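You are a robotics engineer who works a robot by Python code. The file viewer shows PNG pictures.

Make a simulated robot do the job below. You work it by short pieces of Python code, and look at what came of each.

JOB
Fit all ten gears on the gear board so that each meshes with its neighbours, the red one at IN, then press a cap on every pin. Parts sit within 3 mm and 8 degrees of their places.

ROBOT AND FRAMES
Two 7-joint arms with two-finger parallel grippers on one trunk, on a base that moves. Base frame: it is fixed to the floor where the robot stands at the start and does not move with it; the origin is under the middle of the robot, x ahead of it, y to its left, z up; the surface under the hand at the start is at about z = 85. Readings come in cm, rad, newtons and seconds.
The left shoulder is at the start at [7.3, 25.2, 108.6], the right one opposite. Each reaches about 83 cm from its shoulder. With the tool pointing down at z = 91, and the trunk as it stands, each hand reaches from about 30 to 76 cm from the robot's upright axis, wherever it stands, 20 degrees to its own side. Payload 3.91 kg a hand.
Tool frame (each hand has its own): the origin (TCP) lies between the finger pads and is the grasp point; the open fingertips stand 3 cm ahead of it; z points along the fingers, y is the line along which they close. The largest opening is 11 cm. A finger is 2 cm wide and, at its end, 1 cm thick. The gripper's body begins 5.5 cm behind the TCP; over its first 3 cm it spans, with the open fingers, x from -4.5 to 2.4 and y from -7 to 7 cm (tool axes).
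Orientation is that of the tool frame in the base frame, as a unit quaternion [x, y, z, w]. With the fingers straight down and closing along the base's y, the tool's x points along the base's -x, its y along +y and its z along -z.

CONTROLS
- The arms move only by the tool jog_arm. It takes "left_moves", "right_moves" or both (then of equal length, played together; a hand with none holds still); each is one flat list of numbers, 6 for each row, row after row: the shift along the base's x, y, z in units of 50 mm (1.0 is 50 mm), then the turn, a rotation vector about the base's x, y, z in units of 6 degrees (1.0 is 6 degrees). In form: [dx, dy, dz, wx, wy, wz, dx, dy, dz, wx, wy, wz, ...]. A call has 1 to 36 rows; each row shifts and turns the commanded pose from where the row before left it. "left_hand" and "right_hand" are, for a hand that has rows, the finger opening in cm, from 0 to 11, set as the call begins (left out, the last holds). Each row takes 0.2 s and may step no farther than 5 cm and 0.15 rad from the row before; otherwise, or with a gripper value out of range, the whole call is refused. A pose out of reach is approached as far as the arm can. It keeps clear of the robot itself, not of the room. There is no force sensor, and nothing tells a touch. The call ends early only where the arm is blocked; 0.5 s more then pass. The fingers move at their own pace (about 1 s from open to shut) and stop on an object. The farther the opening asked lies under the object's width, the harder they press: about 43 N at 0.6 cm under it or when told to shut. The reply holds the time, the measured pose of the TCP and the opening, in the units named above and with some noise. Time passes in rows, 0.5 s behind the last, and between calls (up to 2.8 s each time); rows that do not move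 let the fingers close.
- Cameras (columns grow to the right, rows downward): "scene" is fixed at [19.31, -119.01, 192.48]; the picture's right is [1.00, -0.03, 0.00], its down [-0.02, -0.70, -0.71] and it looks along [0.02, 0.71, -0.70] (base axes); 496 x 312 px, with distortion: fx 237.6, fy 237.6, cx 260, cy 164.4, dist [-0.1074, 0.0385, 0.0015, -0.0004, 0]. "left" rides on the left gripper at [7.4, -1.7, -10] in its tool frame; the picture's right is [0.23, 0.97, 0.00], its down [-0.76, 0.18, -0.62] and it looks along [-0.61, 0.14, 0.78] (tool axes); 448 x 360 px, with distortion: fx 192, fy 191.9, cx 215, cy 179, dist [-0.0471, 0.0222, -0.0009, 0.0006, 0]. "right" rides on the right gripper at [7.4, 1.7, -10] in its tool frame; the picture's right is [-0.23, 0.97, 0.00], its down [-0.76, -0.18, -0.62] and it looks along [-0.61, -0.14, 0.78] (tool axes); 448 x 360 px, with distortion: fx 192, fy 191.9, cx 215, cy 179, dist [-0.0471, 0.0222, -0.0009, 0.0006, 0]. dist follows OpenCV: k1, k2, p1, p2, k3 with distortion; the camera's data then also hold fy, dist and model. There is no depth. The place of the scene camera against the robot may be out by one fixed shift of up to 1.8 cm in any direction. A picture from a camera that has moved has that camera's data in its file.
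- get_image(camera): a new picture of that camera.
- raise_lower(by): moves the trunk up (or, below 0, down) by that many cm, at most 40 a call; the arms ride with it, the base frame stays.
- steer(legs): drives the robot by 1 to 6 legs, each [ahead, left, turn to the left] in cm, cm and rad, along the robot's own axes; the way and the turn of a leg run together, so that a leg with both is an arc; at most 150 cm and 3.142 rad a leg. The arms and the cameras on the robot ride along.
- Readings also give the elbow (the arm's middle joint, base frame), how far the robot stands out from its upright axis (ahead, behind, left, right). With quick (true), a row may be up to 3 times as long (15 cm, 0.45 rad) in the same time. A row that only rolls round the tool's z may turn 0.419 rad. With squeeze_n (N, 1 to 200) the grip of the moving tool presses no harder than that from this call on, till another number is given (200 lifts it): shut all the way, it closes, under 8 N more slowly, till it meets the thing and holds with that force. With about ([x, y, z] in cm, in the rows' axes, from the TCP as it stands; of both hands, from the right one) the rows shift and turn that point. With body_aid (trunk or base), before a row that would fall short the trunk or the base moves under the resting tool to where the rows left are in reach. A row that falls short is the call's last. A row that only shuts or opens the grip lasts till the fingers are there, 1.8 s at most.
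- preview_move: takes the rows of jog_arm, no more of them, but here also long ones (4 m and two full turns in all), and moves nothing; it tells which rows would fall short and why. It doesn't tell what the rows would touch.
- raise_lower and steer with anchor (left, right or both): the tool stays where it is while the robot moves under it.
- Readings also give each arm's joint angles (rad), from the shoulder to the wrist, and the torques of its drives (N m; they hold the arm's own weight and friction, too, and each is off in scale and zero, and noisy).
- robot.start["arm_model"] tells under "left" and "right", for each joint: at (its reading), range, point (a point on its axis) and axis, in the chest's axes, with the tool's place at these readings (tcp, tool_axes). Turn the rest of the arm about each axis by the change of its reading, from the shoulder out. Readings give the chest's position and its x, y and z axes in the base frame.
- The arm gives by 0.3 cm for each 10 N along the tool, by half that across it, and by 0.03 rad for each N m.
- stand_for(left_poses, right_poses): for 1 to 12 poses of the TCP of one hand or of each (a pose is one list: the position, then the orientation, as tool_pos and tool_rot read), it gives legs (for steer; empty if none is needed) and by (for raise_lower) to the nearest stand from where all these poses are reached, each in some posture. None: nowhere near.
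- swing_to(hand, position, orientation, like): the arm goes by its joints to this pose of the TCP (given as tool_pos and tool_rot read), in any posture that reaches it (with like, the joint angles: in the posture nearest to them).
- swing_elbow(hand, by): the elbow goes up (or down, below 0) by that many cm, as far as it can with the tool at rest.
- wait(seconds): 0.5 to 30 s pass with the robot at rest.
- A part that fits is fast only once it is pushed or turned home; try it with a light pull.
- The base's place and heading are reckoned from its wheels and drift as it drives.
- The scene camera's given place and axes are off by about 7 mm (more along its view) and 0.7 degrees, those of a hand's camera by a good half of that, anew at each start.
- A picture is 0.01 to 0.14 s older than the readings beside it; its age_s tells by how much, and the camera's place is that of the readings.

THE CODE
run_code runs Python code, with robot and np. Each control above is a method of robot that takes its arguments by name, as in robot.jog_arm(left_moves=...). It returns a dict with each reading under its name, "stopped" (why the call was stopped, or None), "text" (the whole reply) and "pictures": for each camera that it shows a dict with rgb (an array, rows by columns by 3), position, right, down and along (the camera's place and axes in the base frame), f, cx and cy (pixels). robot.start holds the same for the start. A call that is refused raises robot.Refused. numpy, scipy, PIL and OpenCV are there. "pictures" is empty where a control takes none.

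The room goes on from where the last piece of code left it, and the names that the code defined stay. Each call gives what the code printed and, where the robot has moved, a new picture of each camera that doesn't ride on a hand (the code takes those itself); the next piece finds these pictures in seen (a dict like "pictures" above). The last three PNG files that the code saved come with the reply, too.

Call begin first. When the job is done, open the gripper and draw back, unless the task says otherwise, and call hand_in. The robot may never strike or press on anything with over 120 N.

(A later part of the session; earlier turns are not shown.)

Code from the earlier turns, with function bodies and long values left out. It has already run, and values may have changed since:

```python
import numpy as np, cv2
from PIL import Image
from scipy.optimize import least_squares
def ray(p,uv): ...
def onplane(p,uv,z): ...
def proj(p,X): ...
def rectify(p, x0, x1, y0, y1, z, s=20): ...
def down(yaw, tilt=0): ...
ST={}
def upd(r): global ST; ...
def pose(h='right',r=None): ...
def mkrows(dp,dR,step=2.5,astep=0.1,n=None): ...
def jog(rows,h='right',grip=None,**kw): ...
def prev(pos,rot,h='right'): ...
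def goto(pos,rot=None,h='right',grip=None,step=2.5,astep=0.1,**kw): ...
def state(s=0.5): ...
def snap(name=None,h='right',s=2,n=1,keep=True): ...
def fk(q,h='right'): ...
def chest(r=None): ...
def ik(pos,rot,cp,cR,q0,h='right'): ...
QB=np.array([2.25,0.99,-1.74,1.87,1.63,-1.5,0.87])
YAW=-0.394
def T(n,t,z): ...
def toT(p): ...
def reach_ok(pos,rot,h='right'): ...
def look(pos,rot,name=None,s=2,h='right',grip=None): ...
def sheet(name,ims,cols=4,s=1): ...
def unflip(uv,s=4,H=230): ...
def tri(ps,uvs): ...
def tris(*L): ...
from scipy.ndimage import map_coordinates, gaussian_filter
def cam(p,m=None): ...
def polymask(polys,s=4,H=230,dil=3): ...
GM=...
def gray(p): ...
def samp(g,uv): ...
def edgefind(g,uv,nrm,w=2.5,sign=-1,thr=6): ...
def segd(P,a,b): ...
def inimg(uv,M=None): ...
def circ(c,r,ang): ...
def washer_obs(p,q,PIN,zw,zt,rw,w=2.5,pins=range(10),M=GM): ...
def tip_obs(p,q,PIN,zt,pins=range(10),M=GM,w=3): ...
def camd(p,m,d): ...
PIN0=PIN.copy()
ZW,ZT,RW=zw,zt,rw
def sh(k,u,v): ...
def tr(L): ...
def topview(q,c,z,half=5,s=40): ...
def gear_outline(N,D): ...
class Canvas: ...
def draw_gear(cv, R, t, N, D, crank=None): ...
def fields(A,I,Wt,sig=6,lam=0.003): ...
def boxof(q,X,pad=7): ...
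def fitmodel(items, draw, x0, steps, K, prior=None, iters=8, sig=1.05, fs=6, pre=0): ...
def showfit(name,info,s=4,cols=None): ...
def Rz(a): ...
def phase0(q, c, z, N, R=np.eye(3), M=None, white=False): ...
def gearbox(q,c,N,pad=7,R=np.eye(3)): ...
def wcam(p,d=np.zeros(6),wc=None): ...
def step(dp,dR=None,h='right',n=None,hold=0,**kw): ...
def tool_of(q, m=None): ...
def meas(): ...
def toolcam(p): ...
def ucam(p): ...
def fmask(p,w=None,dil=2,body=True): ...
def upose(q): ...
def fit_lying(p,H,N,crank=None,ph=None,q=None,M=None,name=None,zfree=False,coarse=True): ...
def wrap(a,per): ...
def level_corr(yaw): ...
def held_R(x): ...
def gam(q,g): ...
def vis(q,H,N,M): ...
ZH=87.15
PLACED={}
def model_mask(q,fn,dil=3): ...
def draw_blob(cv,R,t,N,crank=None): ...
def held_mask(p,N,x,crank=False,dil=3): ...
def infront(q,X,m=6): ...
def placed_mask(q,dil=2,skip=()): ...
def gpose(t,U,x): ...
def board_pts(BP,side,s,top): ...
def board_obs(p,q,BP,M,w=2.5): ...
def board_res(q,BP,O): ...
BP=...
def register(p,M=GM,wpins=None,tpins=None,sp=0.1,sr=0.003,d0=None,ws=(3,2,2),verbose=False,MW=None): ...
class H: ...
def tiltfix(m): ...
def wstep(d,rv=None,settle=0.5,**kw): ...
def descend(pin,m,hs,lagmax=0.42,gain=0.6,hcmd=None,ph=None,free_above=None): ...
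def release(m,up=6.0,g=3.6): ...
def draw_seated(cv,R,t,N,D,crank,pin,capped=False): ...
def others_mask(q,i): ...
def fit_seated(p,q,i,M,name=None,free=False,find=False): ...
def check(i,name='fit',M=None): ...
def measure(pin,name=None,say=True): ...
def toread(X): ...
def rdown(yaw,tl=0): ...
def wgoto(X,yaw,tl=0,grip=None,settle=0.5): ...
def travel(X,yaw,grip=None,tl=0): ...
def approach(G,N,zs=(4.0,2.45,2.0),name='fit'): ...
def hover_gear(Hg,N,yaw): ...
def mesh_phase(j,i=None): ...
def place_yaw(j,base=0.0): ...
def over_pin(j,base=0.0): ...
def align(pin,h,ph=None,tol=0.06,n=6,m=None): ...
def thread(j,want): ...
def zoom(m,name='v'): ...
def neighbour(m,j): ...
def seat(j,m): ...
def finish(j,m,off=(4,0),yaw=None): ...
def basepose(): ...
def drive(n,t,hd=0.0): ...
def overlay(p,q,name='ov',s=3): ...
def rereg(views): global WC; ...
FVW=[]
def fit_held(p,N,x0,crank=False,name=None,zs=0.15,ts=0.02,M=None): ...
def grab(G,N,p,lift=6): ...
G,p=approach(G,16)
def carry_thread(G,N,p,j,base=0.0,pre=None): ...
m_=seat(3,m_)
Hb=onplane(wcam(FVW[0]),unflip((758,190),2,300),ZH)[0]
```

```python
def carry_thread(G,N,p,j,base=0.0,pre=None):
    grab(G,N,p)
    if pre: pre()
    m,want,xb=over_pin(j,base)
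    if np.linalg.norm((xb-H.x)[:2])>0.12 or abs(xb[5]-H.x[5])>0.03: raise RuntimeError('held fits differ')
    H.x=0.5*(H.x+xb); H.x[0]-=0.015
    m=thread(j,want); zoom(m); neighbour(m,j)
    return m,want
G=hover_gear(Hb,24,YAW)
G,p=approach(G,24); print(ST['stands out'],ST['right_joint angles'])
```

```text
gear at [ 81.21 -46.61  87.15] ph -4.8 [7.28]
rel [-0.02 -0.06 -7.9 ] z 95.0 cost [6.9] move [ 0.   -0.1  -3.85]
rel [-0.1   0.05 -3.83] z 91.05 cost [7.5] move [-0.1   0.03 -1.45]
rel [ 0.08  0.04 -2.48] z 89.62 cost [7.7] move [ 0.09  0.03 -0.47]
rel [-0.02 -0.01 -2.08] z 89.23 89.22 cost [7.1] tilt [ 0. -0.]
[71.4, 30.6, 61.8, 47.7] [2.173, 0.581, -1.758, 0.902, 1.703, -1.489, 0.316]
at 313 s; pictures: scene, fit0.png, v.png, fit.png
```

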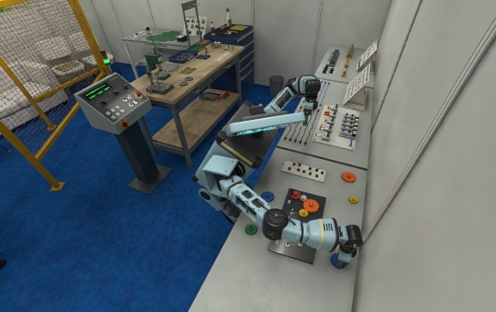

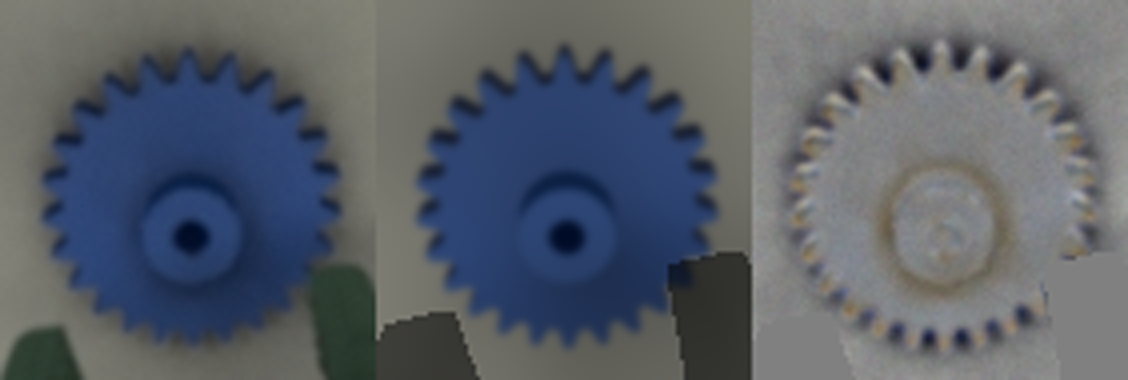

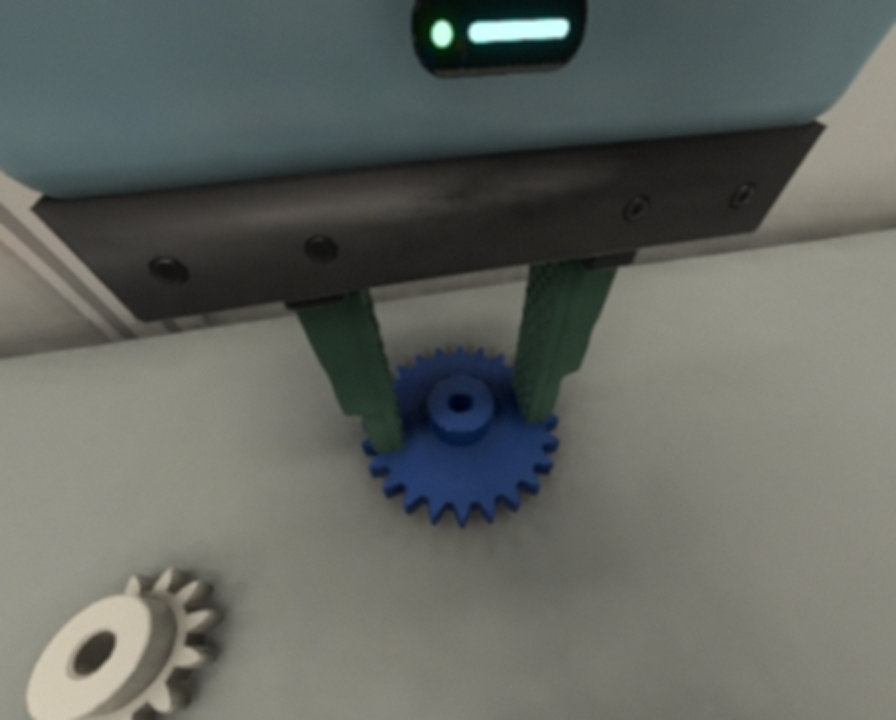

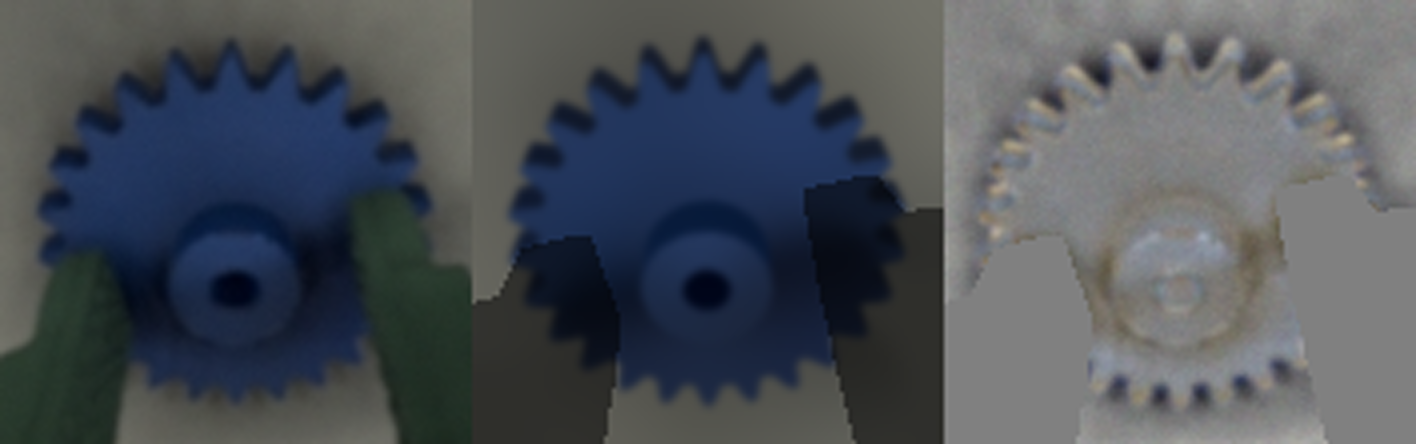

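```python
m_,want=carry_thread(G,24,p,4)
```

```text
grip 2.23
grip 2.23
held [-0.019, 0.0, -2.076, 0.0, 0.0, 0.316, 0.0] 
 -> [0.05, -0.033, -2.067, -0.0, 0.0, 0.313, 0.0] [5.77]
 free [-0.007, -0.037, -1.953, 0.009, -0.01, 0.316, 0.0] [5.66]
yaw off -4.1
err mm [0.95 0.43] above seat 4.65 tilt [ 0. -5.] ph -8.7 | n 4 3 86 0.09 [0.15 0.17 0.09]
 board fixed z [0.027, -0.025, -2.064, -0.0, 0.001, 0.315, 0.0] [7.6]
 board free [-0.016, -0.016, -1.946, 0.001, 0.015, 0.314, 0.0] [7.58]
err mm [1.24 0.34] above seat 4.65 tilt [ 0. -5.] ph -8.6 | n 4 3 86 0.11 [0.15 0.17 0.09]
err mm [-0.05 -0.32] above seat 3.71 tilt [ 1. -5.] ph -8.5 | n 4 3 37 0.07 [0.14 0.15 0.08]
cmd 3.37 err mm [-0.46  0.72] above seat 3.38 tilt [ 2. -5.] ph -8.5 | n 4 3 36 0.06 [0.13 0.15 0.08]
cmd 3.12 err mm [-0.52  0.69] above seat 3.16 tilt [ 1. -5.] ph -9.1 | n 4 3 33 0.07 [0.14 0.15 0.09]
cmd 2.87 err mm [0.65 0.11] above seat 2.93 tilt [ 0. -5.] ph -8.6 | n 4 3 76 0.1 [0.13 0.14 0.08]
cmd 2.57 err mm [-0.49  0.27] above seat 2.73 tilt [-3. -5.] ph -8.6 | n 4 3 31 0.07 [0.13 0.14 0.09]
cmd 2.17 err mm [-0.68  0.25] above seat 2.19 tilt [-8. -5.] ph -9.1 | n 4 2 69 0.12 [0.12 0.13 0.08]
cmd 1.70 err mm [-0.76  0.35] above seat 1.77 tilt [-7. -6.] ph -8.6 | n 4 2 67 0.11 [0.11 0.12 0.08]
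cmd 1.30 err mm [-0.72  0.2 ] above seat 1.33 tilt [-9. -3.] ph -8.7 | n 3 2 63 0.12 [0.13 0.12 0.1 ]
neighbour z 0.38 phase 14.7 (was 18.7) [15.6]
at 330 s; pictures: scene, v.png, fit.png
```

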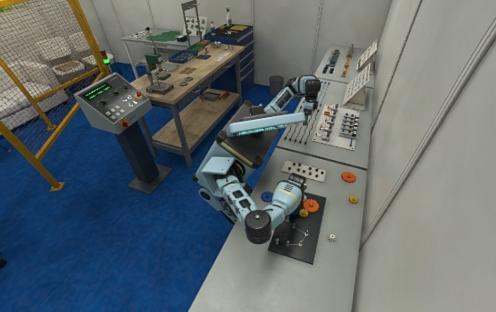

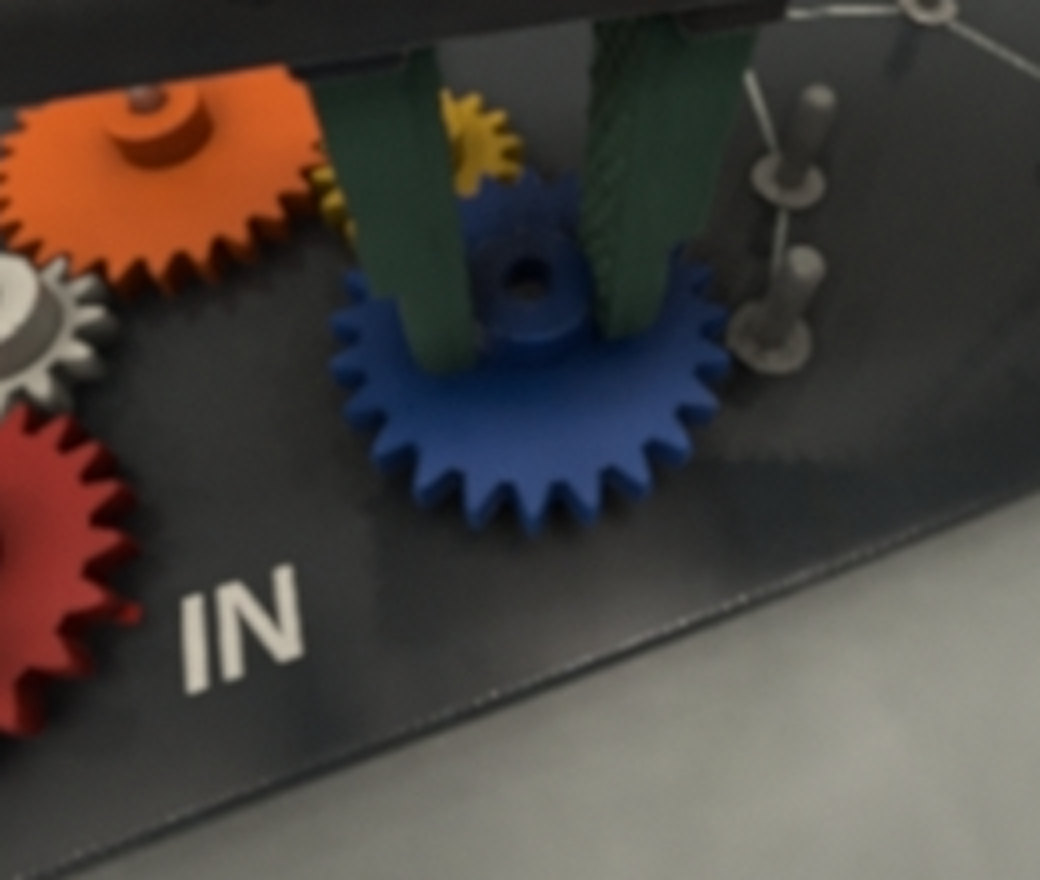

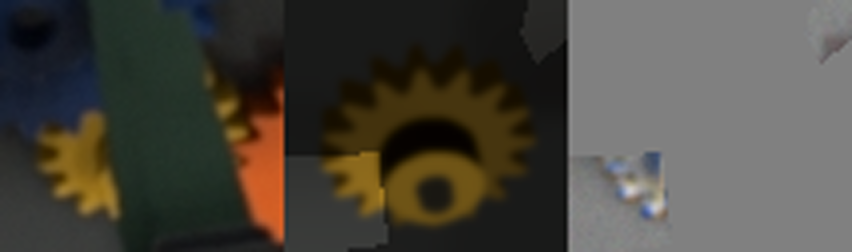

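```python
m_=seat(4,m_); finish(4,m_,off=(4,0)); H.N=0
```

```text
cmd 0.95 err mm [-0.6  0.3] above seat 1.02 tilt [-4. -5.] ph -8.5 | n 3 2 22 0.06 [0.13 0.12 0.1 ]
cmd 0.70 err mm [-0.84  0.34] above seat 0.82 tilt [-8. -7.] ph -8.6 | n 3 2 61 0.11 [0.12 0.11 0.1 ]
cmd 0.35 err mm [-0.73  0.29] above seat 0.36 tilt [-4. -5.] ph -8.6 | n 3 2 20 0.08 [0.11 0.12 0.1 ]
cmd 0.05 err mm [-0.84  0.36] above seat 0.26 tilt [-8. -8.] ph -8.6 | n 3 2 58 0.1 [0.11 0.12 0.1 ]
cmd -0.20 err mm [-0.74  0.36] above seat 0.03 tilt [-7. -7.] ph -8.6 | n 3 2 55 0.11 [0.11 0.12 0.1 ]
gear 4 z off 0.04 phase -8.4 (was -8.6) [13.5]
mesh error deg 0.3
at 341 s; pictures: scene, v.png, fit.png
```

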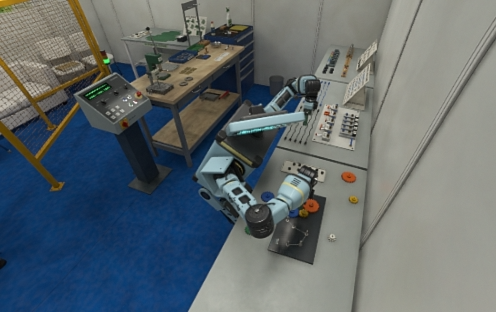

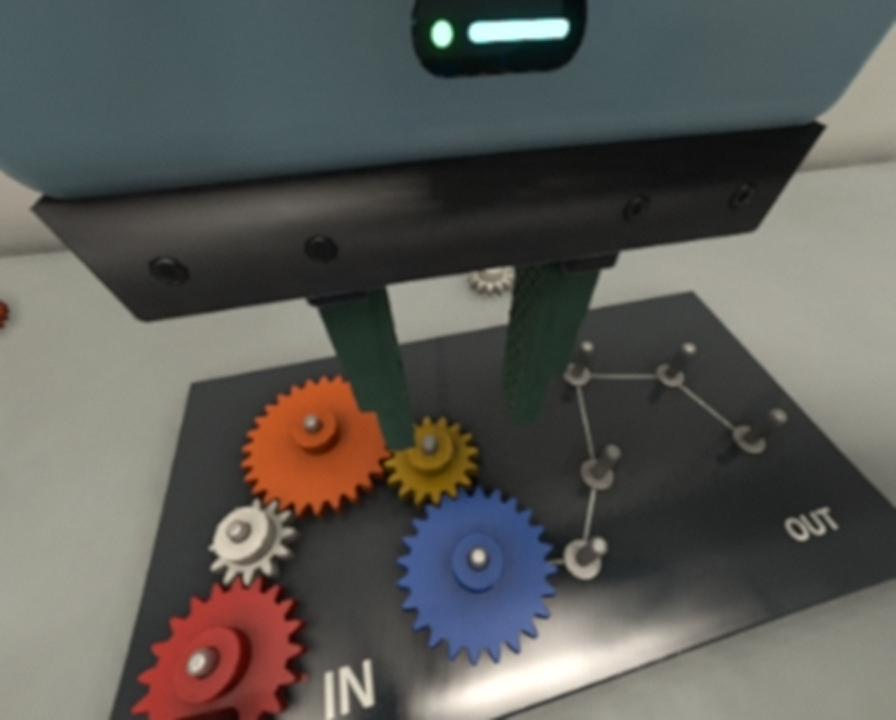

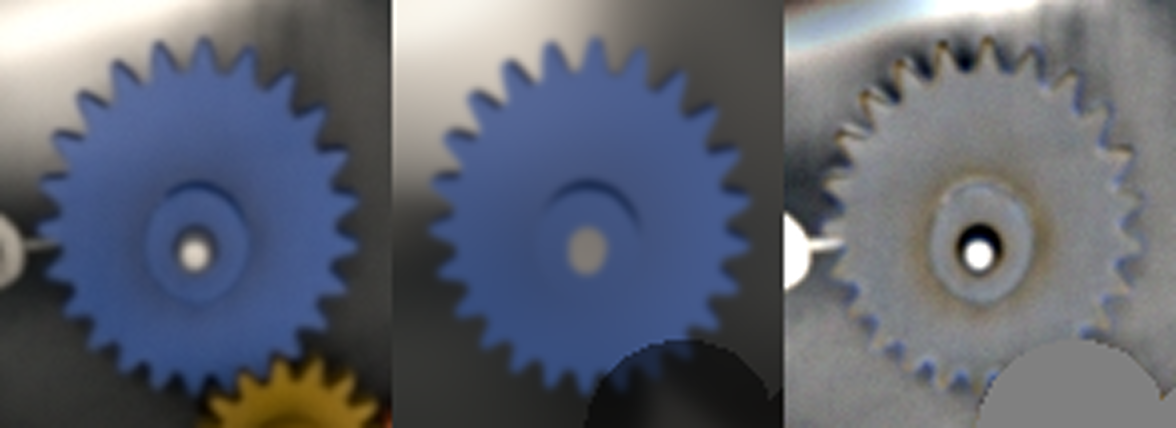

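```python
CAPPED=set()
def tip2_obs(p,q,pins,M,w=2):
    O=[]
    if 'gm' not in p: p['gm']=gaussian_filter(np.asarray(p['rgb']).astype(float).min(2),1.0)
    for i in pins:
        c=np.r_[PIN0[i],ZT]
        if not infront(q,c,5): continue
        uv=proj(q,c)
        if not inimg(uv,M)[0]: continue
        s=np.arange(-w,w+.01,0.1); Gd=np.stack(np.meshgrid(s,s),-1)+uv[0]
        v=samp(p['gm'],Gd); k=np.unravel_index(v.argmax(),v.shape)
        if min(k)<2 or max(k)>len(s)-3: continue
        O.append((i,*Gd[k]))
    return np.array(O).reshape(-1,3)
for X,yw in[(T(58,-29,98),YAW),(T(54,-33,96),YAW),(T(60,-36,96),YAW+0.3)]:
    travel(X,yw); p=snap(keep=False); M=fmask(p); d,info=register(p,M); q=wcam(p,d)
    O=tip2_obs(p,q,range(10),M,3)
    print([(int(o[0]),(o[1:]-proj(q,np.r_[PIN0[int(o[0])],ZT])[0]).round(1).tolist()) for o in O])
G=hover_gear(T(76.15,-36.3,0),12,YAW)
G,p=approach(G,12)
```

```text
[(0, [-0.5, -0.1]), (1, [-0.1, -0.5]), (2, [0.1, 0.0]), (3, [0.3, -0.1]), (4, [0.2, 0.2]), (5, [-0.3, 0.2]), (6, [-0.5, -0.2]), (7, [-0.3, 0.1]), (8, [-0.5, 0.1]), (9, [-0.9, 0.1])]
[(0, [-1.1, 0.0]), (1, [0.0, -0.6]), (2, [0.1, -0.2]), (4, [0.6, -1.2]), (5, [0.3, -0.7]), (8, [-0.3, 0.1]), (9, [-0.3, 0.4])]
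goto err [ 0.22  0.23 -0.31] [0. 0. 0.]
[(1, [0.2, -1.0]), (2, [0.3, -0.5]), (3, [0.2, -0.7]), (4, [0.1, -0.7]), (5, [0.6, -0.5]), (6, [0.2, -0.5]), (8, [-0.4, 0.0]), (9, [0.0, -0.4])]
goto err [0.09 0.06 0.3 ] [ 0.   -0.   -0.01]
gear at [ 75.97 -36.19  87.15] ph 9.2 [42.96]
rel [ 0.1  -0.05 -8.04] z 95.17 cost [15.5] move [ 0.11 -0.   -4.02]
rel [-0.06 -0.02 -3.87] z 90.98 cost [17.6] move [-0.06 -0.   -1.38]
rel [-0.02 -0.11 -2.64] z 89.82 cost [15.7] move [-0.02 -0.11 -0.67]
rel [-0.02  0.07 -1.82] z 88.97 89.11 cost [16.7] tilt [0.   0.01]
at 355 s; pictures: scene, fit0.png, v.png, fit.png
```

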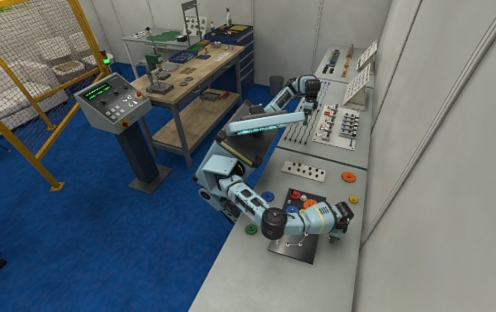

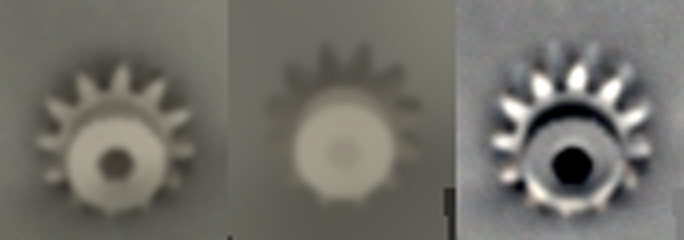

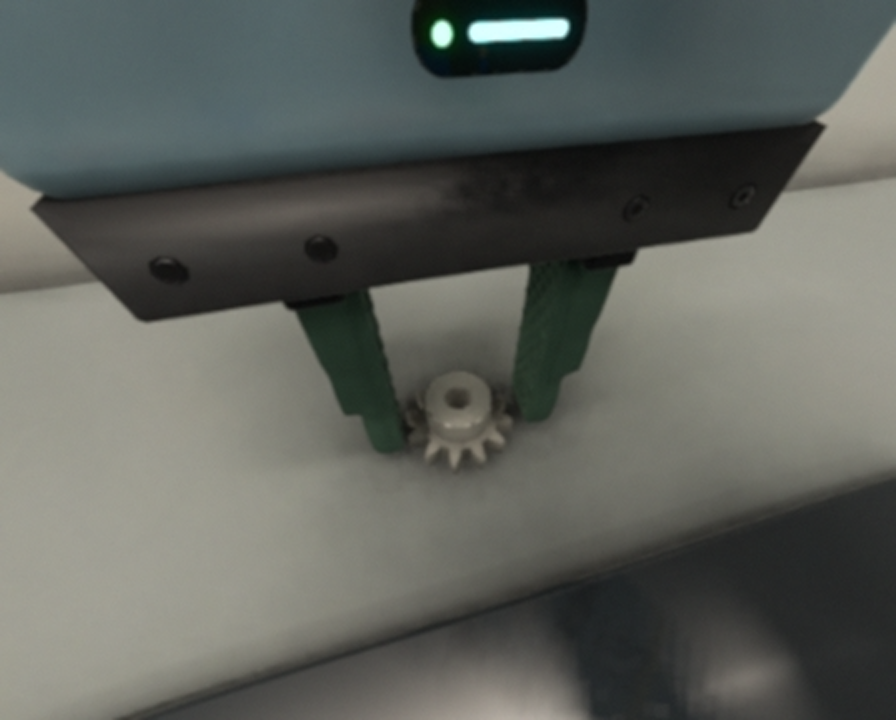

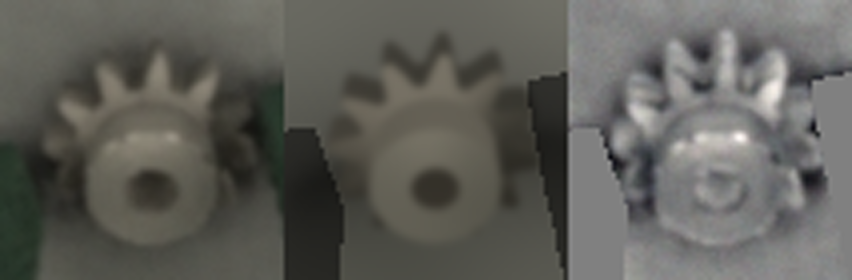

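```python
def register(p,M=GM,sp=0.1,sr=0.003,d0=None,ws=(3,2,2),verbose=False,extra=None):
    d=np.zeros(6) if d0 is None else d0.copy()
    free=[i for i in range(10) if i not in PLACED]; tops=[i for i in PLACED if i not in CAPPED]
    for w in ws:
        q=wcam(p,d); M2=M|placed_mask(q) if PLACED else M
        Wo=washer_obs(p,q,PIN0,ZW,ZT,RW,w,free,M2); To=tip_obs(p,q,PIN0,ZT,free,M2,w); Bo=board_obs(p,q,BP,M2,w); T2=tip2_obs(p,q,tops if w<=4 else [],M,w)
        tw=np.r_[np.full(len(To),0.7),np.full(len(T2),0.4)][:,None]; To=np.r_[To,T2]
        i=Wo[:,0].astype(int); X=np.c_[PIN0[i,0]+RW*np.cos(Wo[:,1]),PIN0[i,1]+RW*np.sin(Wo[:,1]),ZW+0*i]
        j=To[:,0].astype(int); Y=np.c_[PIN0[j],ZT+0*j]; bw=np.where(Bo[:,2]>0,0.6,0.12)
        def res(d):
            q=wcam(p,d)
            return np.r_[((proj(q,X)-Wo[:,2:4])*Wo[:,4:6]).sum(1)+0.42,(tw*(proj(q,Y)-To[:,1:])).ravel(),bw*board_res(q,BP,Bo),d[:3]/sp*0.25,d[3:]/sr*0.25]
        s=least_squares(res,d,loss='soft_l1',f_scale=0.3,x_scale='jac'); d=s.x
    r=res(d)[:-6]
    info=dict(nw=len(set(i)),ne=len(i),nt=len(j),nb=len(Bo),med=round(float(np.median(np.abs(r))),2) if len(r) else -1,sd=(2.5*np.sqrt(np.diag(np.linalg.inv(s.jac.T@s.jac)))[:3]).round(2))
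    if verbose: print('reg',toT(d[:3]*10).round(2),(d[3:]*1000).round(1),info)
    return d,info
G,p=approach(G,12,zs=(2.08,))
print('phase',np.degrees(G[3]))
m_,want=carry_thread(G,12,p,5)
```

```text
rel [-0.02  0.07 -1.82] z 89.04 cost [14.2] move [-0.02  0.08  0.19]
rel [ 0.02  0.05 -2.13] z 89.28 89.27 cost [14.] tilt [-0.  0.]
phase 19.692981485061644
grip 2.24
grip 2.24
held [0.024, 0.0, -2.123, 0.0, -0.001, 0.743, 0.0] 
 -> [0.065, -0.004, -2.123, 0.0, -0.001, 0.742, 0.0] [21.99]
 free [0.099, -0.012, -2.103, -0.002, 0.061, 0.722, 0.0] [21.91]
yaw off 8.6
goto err [-0.07 -0.25  0.31] [0. 0. 0.]
goto err [-0.11  0.17 -0.28] [0. 0. 0.]
goto err [ 0.35 -0.06 -0.13] [0. 0. 0.]
err mm [0.54 1.23] above seat 4.63 tilt [-2. -0.] ph 28.5 | n 3 6 77 0.08 [0.18 0.24 0.14]
 board fixed z [0.136, -0.014, -2.122, 0.0, -0.001, 0.759, 0.0] [13.15]
 board free [0.019, 0.017, -1.851, 0.004, 0.023, 0.764, 0.0] [13.04]
err mm [0.32 1.22] above seat 4.64 tilt [-2. -0.] ph 29.0 | n 3 6 76 0.08 [0.18 0.24 0.14]
err mm [-1.88 -0.38] above seat 3.57 tilt [-2. -0.] ph 28.9 | n 2 5 72 0.07 [0.2  0.27 0.13]
err mm [-0.86  0.13] above seat 3.57 tilt [-2. -1.] ph 28.5 | n 2 6 73 0.08 [0.2  0.26 0.13]
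err mm [ 0.42 -0.68] above seat 3.57 tilt [-2.  0.] ph 28.4 | n 2 5 71 0.07 [0.2  0.28 0.13]
err mm [0.01 0.46] above seat 3.56 tilt [-2. -1.] ph 29.0 | n 2 5 71 0.08 [0.2  0.27 0.13]
cmd 3.37 err mm [ 0.38 -0.63] above seat 3.35 tilt [-2. -1.] ph 28.5 | n 2 5 69 0.07 [0.2  0.29 0.13]
cmd 3.12 err mm [1.13 0.35] above seat 3.08 tilt [-2. -1.] ph 28.5 | n 2 5 71 0.08 [0.19 0.27 0.13]
cmd 2.87 err mm [-0.4  -0.05] above seat 2.84 tilt [-5. -0.] ph 28.5 | n 2 5 67 0.07 [0.19 0.28 0.13]
cmd 2.57 err mm [-0.69  0.07] above seat 2.55 tilt [-6. -4.] ph 28.5 | n 2 4 66 0.08 [0.19 0.28 0.13]
cmd 2.17 err mm [-0.82  0.06] above seat 2.16 tilt [-2. -4.] ph 28.5 | n 2 4 65 0.09 [0.18 0.29 0.13]
cmd 1.70 err mm [-1.12  0.29] above seat 1.65 tilt [-1. -4.] ph 28.5 | n 2 3 61 0.07 [0.2  0.29 0.15]
cmd 1.30 err mm [-0.96  0.12] above seat 1.22 tilt [-4. -8.] ph 29.0 | n 2 3 59 0.07 [0.19 0.27 0.15]
neighbour z 0.17 phase -8.4 (was -8.4) [11.8]
at 376 s; pictures: scene, v.png, fit.png
```

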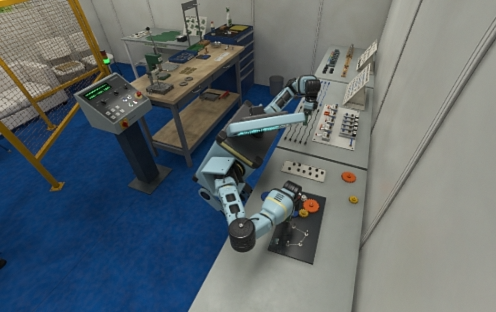

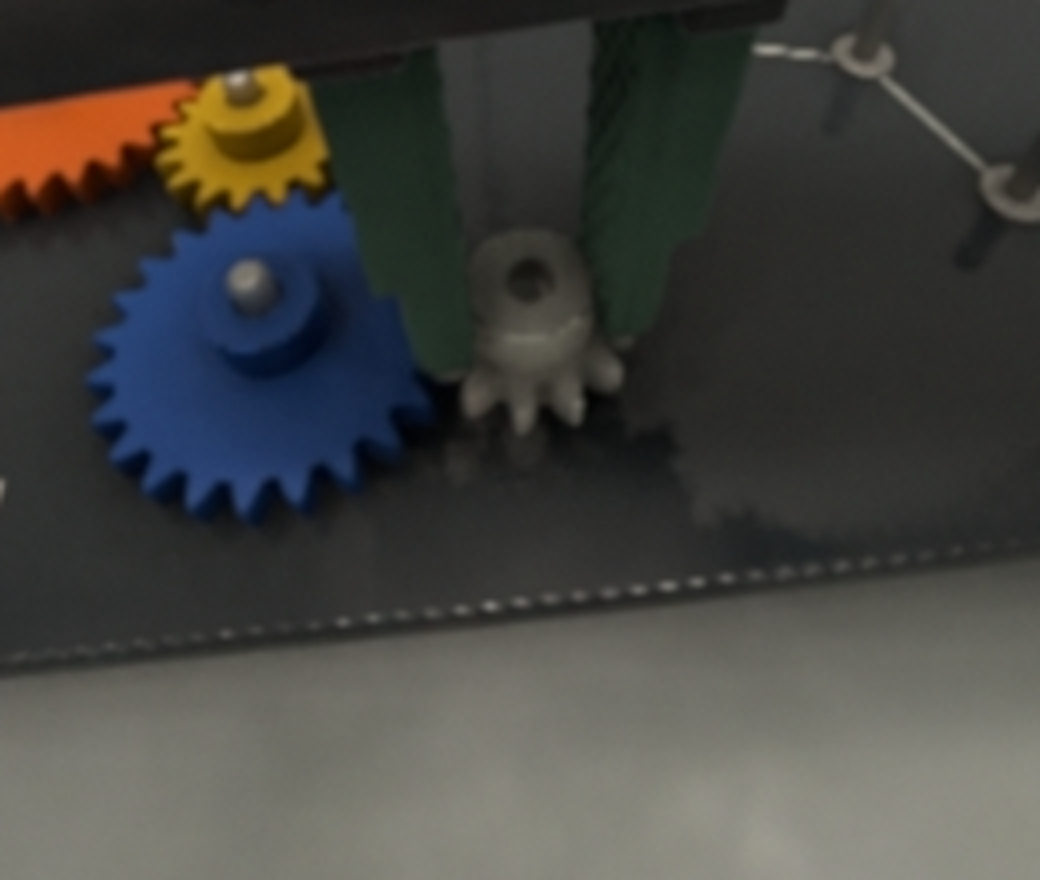

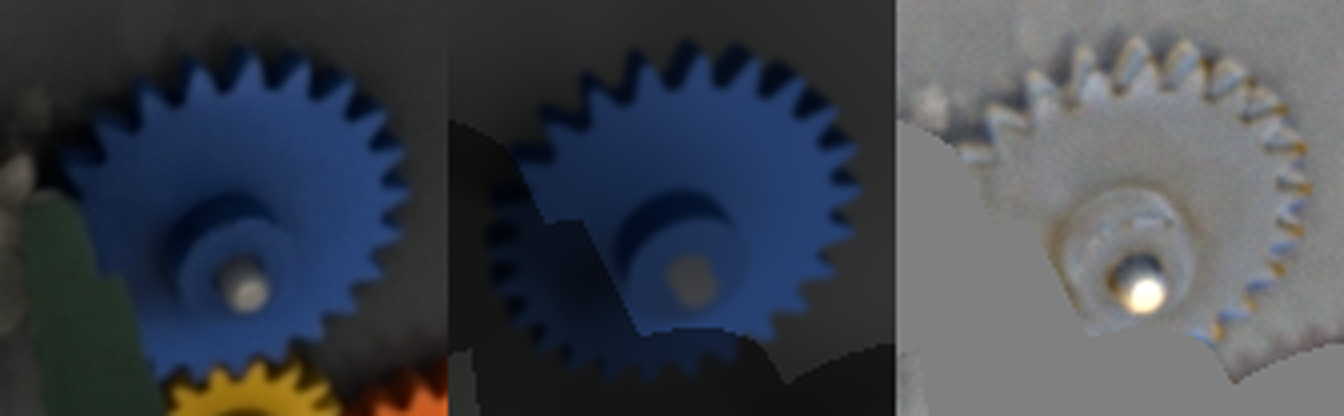

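```python
m_=seat(5,m_); finish(5,m_,off=(4,0)); H.N=0
```

```text
cmd 0.95 err mm [-0.9   0.15] above seat 0.85 tilt [-5. -6.] ph 29.0 | n 2 3 57 0.06 [0.18 0.26 0.15]
cmd 0.70 err mm [-1.1  0.3] above seat 0.60 tilt [-1. -7.] ph 29.0 | n 2 3 55 0.07 [0.18 0.26 0.15]
cmd 0.35 err mm [-0.95  0.23] above seat 0.29 tilt [-1. -5.] ph 29.0 | n 2 3 53 0.09 [0.18 0.28 0.15]
cmd 0.05 err mm [-1.04  0.2 ] above seat 0.05 tilt [-1. -4.] ph 28.9 | n 2 3 51 0.07 [0.18 0.28 0.17]
cmd -0.20 err mm [-1.04  0.19] above seat 0.05 tilt [-2. -4.] ph 29.0 | n 2 3 50 0.08 [0.18 0.29 0.17]
gear 5 z off 0.06 phase 28.3 (was 29.0) [26.9]
mesh error deg -0.2
at 387 s; pictures: scene, v.png, fit.png
```

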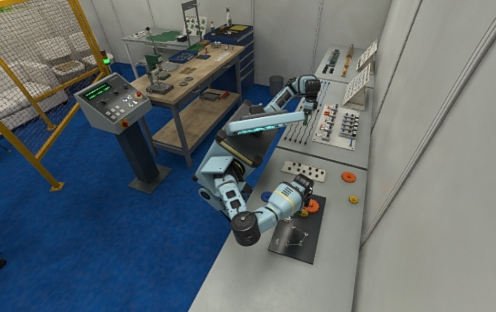

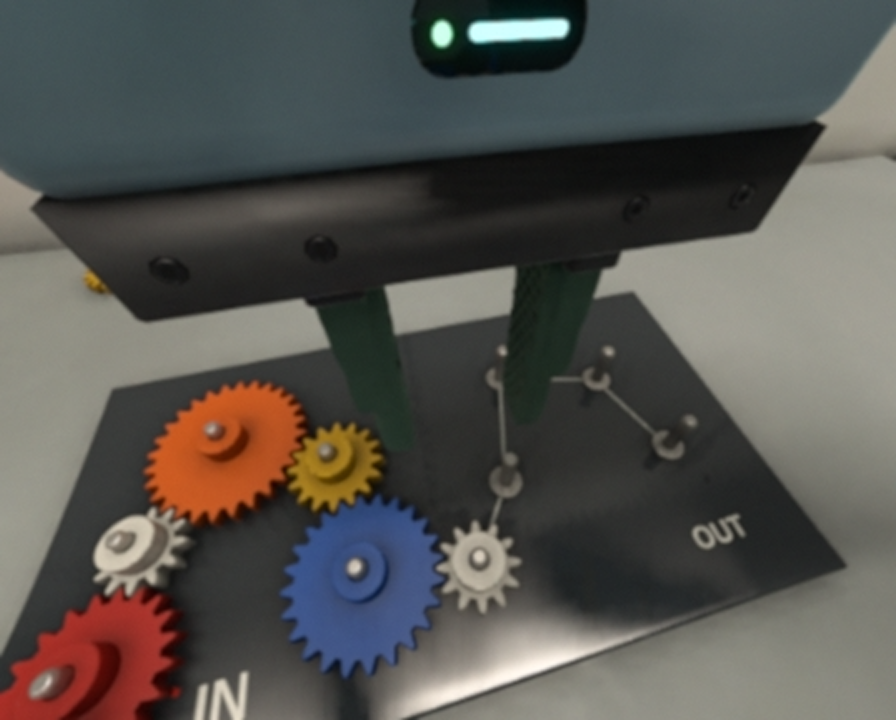

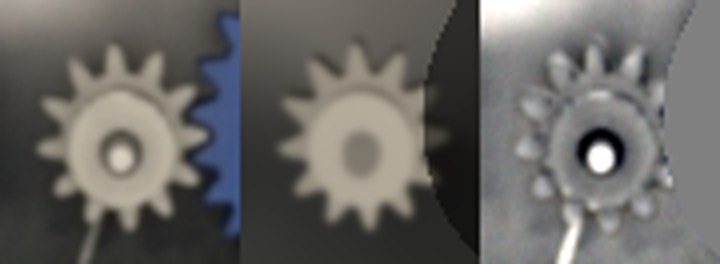

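```python
drive(-2,-12)
rereg([(T(54,-40,99),YAW),(T(57,-42,98),YAW)])
Image.open('ov.png').save('chk.png')
G=hover_gear(T(37.05,-45.7,0),20,YAW)
G,p=approach(G,20)
Image.open('chk.png').save('chk.png')
```

```text
drive None (array([ -1.63, -12.12]), np.float64(0.0014071315728850786))
goto err [0.03 0.21 0.22] [-0.01 -0.    0.  ]
reg [-1.2  -0.07 -0.48] [-0.3  1.6  1.4] {'nw': 4, 'ne': 36, 'nt': 7, 'nb': 75, 'med': 0.08, 'sd': array([0.22, 0.27, 0.22])}
reg [-0.05  0.19  0.38] [-0.5  0.7 -0.2] {'nw': 3, 'ne': 41, 'nt': 5, 'nb': 46, 'med': 0.06, 'sd': array([0.18, 0.24, 0.18])}
WC yaw 0.0037 shift at board [ 0.09  0.2  -0.  ]
goto err [-0.04 -0.24 -0.28] [ 0.01  0.01 -0.01]
gear at [ 37.15 -45.68  87.15] ph -1.8 [10.06]
rel [-0.13 -0.08 -7.75] z 94.85 cost [9.1] move [-0.12 -0.04 -3.7 ]
rel [ 0.1  -0.08 -4.16] z 91.29 cost [9.2] move [ 0.1  -0.06 -1.69]
rel [-0.04 -0.01 -2.28] z 89.53 cost [10.] move [-0.04 -0.   -0.38]
rel [-0.05  0.08 -1.91] z 89.06 89.21 cost [9.5] tilt [-0.  0.]
at 401 s; pictures: scene, v.png, fit.png, chk.png
```

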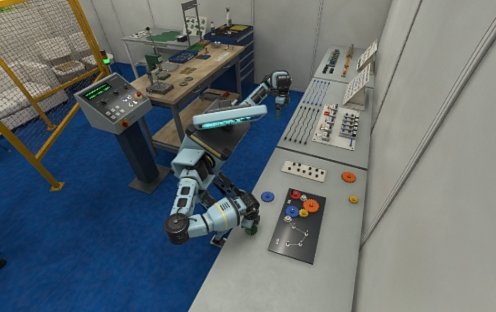

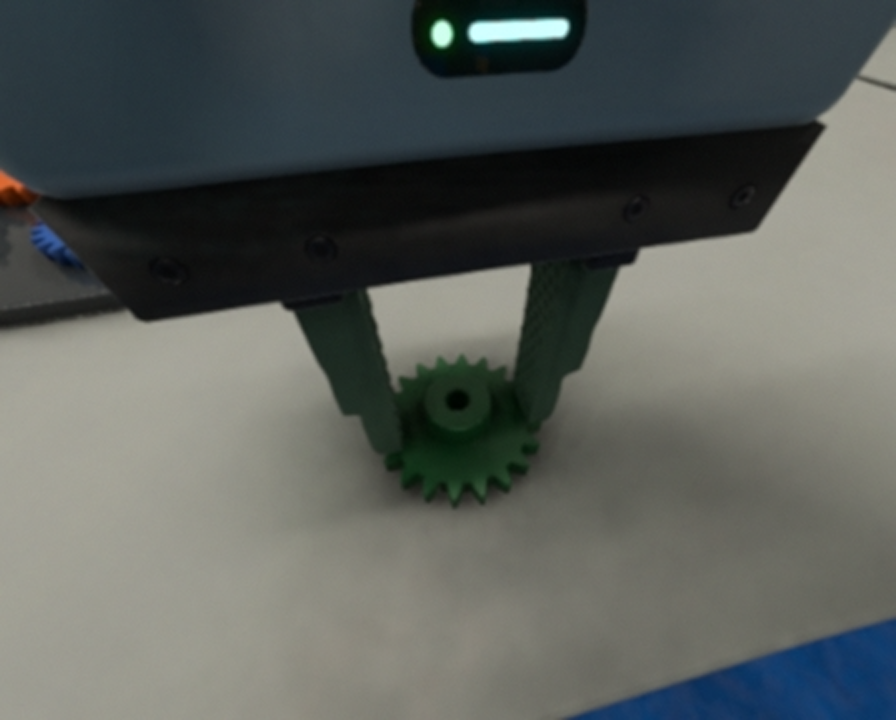

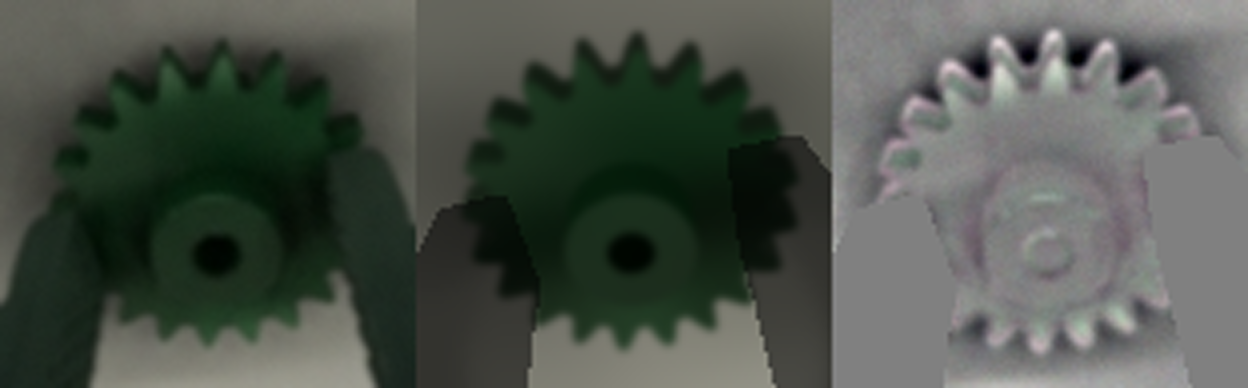

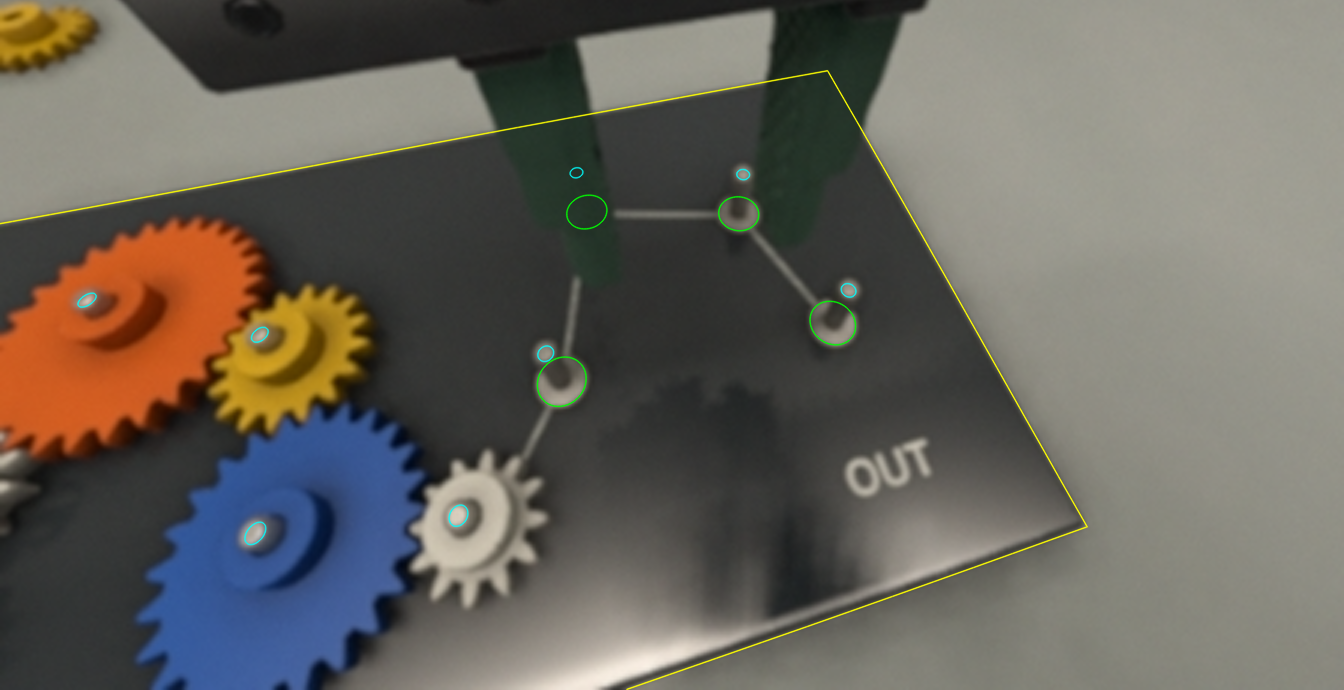

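```python
def carry_thread(G,N,p,j,base=0.0,pre=None):
    grab(G,N,p)
    if pre: pre()
    m,want,xb=over_pin(j,base)
    if np.linalg.norm((xb-H.x)[:2])>0.12 or abs(xb[5]-H.x[5])>0.03: raise RuntimeError('held fits differ')
    H.x=0.5*(H.x+xb); H.x[0]-=0.04
    m=thread(j,want); zoom(m); neighbour(m,j)
    return m,want
m_,want=carry_thread(G,20,p,6)
```

```text
grip 2.26
grip 2.26
held [-0.053, 0.0, -1.983, 0.0, -0.001, 0.364, 0.0] 
 -> [0.053, -0.031, -1.993, 0.0, 0.0, 0.363, 0.0] [7.85]
 free [0.138, -0.053, -2.137, 0.005, 0.014, 0.362, 0.0] [6.71]
yaw off -6.4
err mm [-0.88  1.59] above seat 4.86 tilt [1. 4.] ph -8.5 | n 1 6 75 0.07 [0.19 0.2  0.15]
 board fixed z [0.025, -0.011, -1.994, 0.0, 0.0, 0.363, 0.0] [7.15]
 board free [0.096, -0.007, -2.136, -0.026, 0.026, 0.354, 0.0] [6.25]
err mm [-0.32  1.43] above seat 4.86 tilt [1. 4.] ph -8.4 | n 1 6 75 0.06 [0.19 0.2  0.15]
err mm [-0.43  1.26] above seat 3.60 tilt [2. 4.] ph -8.0 | n 2 6 66 0.07 [0.19 0.19 0.14]
err mm [-0.05  0.3 ] above seat 3.60 tilt [3. 4.] ph -8.5 | n 2 6 67 0.09 [0.19 0.19 0.15]
cmd 3.37 err mm [ 0.2  -0.62] above seat 3.34 tilt [3. 3.] ph -8.0 | n 2 6 66 0.09 [0.19 0.18 0.15]
cmd 3.12 err mm [ 0.19 -0.68] above seat 3.07 tilt [3. 3.] ph -7.9 | n 2 6 66 0.1 [0.18 0.17 0.14]
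cmd 2.87 err mm [-0.37 -0.3 ] above seat 2.94 tilt [5. 4.] ph -8.5 | n 2 6 64 0.09 [0.17 0.16 0.13]
cmd 2.57 err mm [ 0.18 -0.1 ] above seat 2.40 tilt [ 3. -0.] ph -8.4 | n 2 6 58 0.1 [0.17 0.15 0.13]
cmd 2.17 err mm [ 0.29 -0.18] above seat 2.02 tilt [ 2. -5.] ph -8.0 | n 2 6 49 0.12 [0.16 0.14 0.13]
cmd 1.70 err mm [ 0.18 -0.09] above seat 1.60 tilt [ 4. -5.] ph -8.0 | n 2 5 47 0.13 [0.16 0.14 0.13]
cmd 1.30 err mm [ 0.17 -0.06] above seat 1.31 tilt [ 5. -5.] ph -8.0 | n 2 5 46 0.13 [0.17 0.15 0.14]
neighbour z 0.08 phase 28.3 (was 28.3) [30.6]
at 419 s; pictures: scene, v.png, fit.png
```

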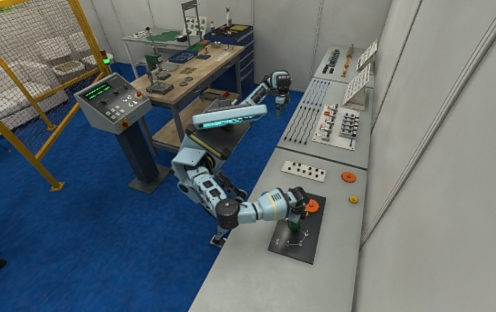

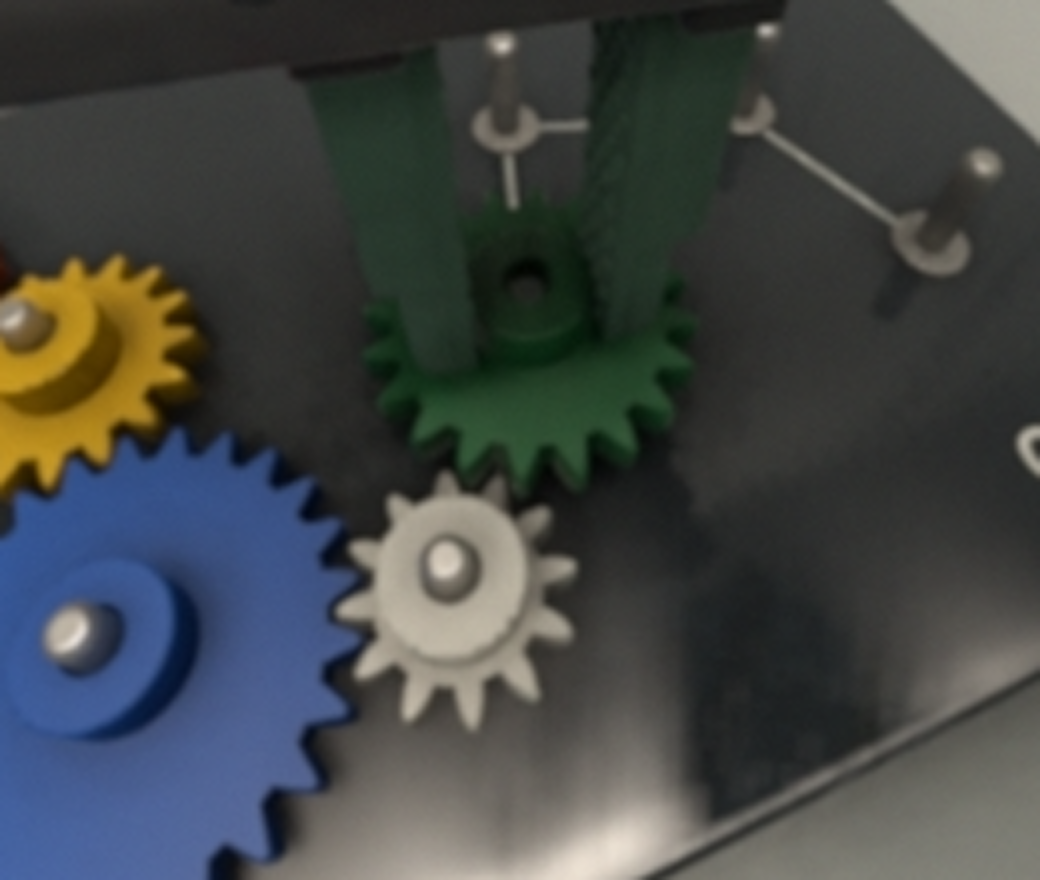

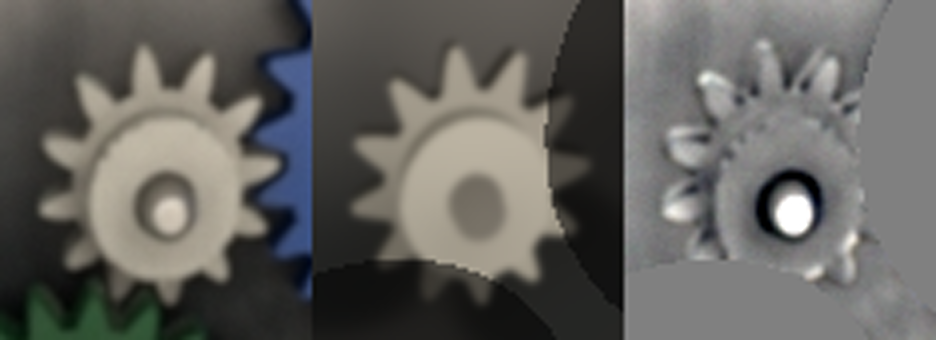

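```python
m_=seat(6,m_); finish(6,m_,off=(4,0)); H.N=0
cp,cR=chest(); b=ST['robot x, y, heading']; cpl=Rz(-b[2])@(cp-[b[0],b[1],0]); cRl=Rz(-b[2])@cR
def margin(stand,n,t,z,yw=0):
    X=Rz(-stand[2])@np.array([n-stand[0],t-stand[1],z]); q,e,m=ik(X,down(yw-stand[2]),cpl,cRl,QB)
    return '%.2f(%.1f)'%(m,q[3]) if e<0.1 else '   -     '
for stand in[(14,-8,0.25),(16,-8,0.25),(15,-7,0.3),(16,-7,0.15),(16,-6,0)]:
    print(stand,[margin(stand,n,t,z) for n,t in[(79.7,8.5),(84,-8.5),(63.9,-38.9),(62.3,-45.4)] for z in(89,98)])
```

```text
cmd 0.95 err mm [ 0.23 -0.13] above seat 0.91 tilt [ 4. -4.] ph -8.0 | n 2 4 43 0.13 [0.15 0.14 0.13]
cmd 0.70 err mm [ 0.2  -0.04] above seat 0.70 tilt [ 6. -5.] ph -8.0 | n 2 5 43 0.15 [0.15 0.14 0.13]
cmd 0.35 err mm [ 0.23 -0.06] above seat 0.28 tilt [ 6. -5.] ph -8.0 | n 2 5 40 0.17 [0.15 0.13 0.13]
cmd 0.05 err mm [ 0.26 -0.16] above seat 0.18 tilt [ 4. -4.] ph -8.0 | n 2 4 39 0.12 [0.14 0.13 0.14]
cmd -0.20 err mm [ 0.23 -0.19] above seat 0.18 tilt [ 4. -4.] ph -8.0 | n 2 4 39 0.13 [0.14 0.13 0.14]
LAG 0.38 [15.32, -0.53, 4.38, 0.62, -0.3, 0.25, -0.08]
goto err [0.13 0.25 0.13] [-0.01 -0.01 -0.  ]
gear 6 z off 0.15 phase -8.7 (was -8.0) [14.4]
mesh error deg -0.6
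(14, -8, 0.25) ['   -     ', '   -     ', '0.48(0.8)', '0.36(0.7)', '0.44(2.1)', '0.23(2.0)', '0.45(2.1)', '0.19(2.0)']
(16, -8, 0.25) ['0.14(0.3)', '   -     ', '0.49(1.0)', '0.38(0.9)', '0.37(2.1)', '0.22(2.1)', '0.39(2.1)', '0.20(2.1)']
(15, -7, 0.3) ['0.34(0.6)', '0.29(0.5)', '0.50(1.0)', '0.38(1.0)', '0.38(2.1)', '0.20(2.1)', '0.41(2.1)', '0.22(2.1)']
(16, -7, 0.15) ['   -     ', '   -     ', '0.48(0.8)', '0.36(0.7)', '0.45(2.1)', '0.26(2.0)', '0.45(2.0)', '0.21(2.0)']
(16, -6, 0) ['   -     ', '   -     ', '   -     ', '   -     ', '0.48(1.9)', '0.33(1.9)', '0.46(1.9)', '0.28(1.9)']
at 431 s; pictures: scene, v.png, fit.png
```

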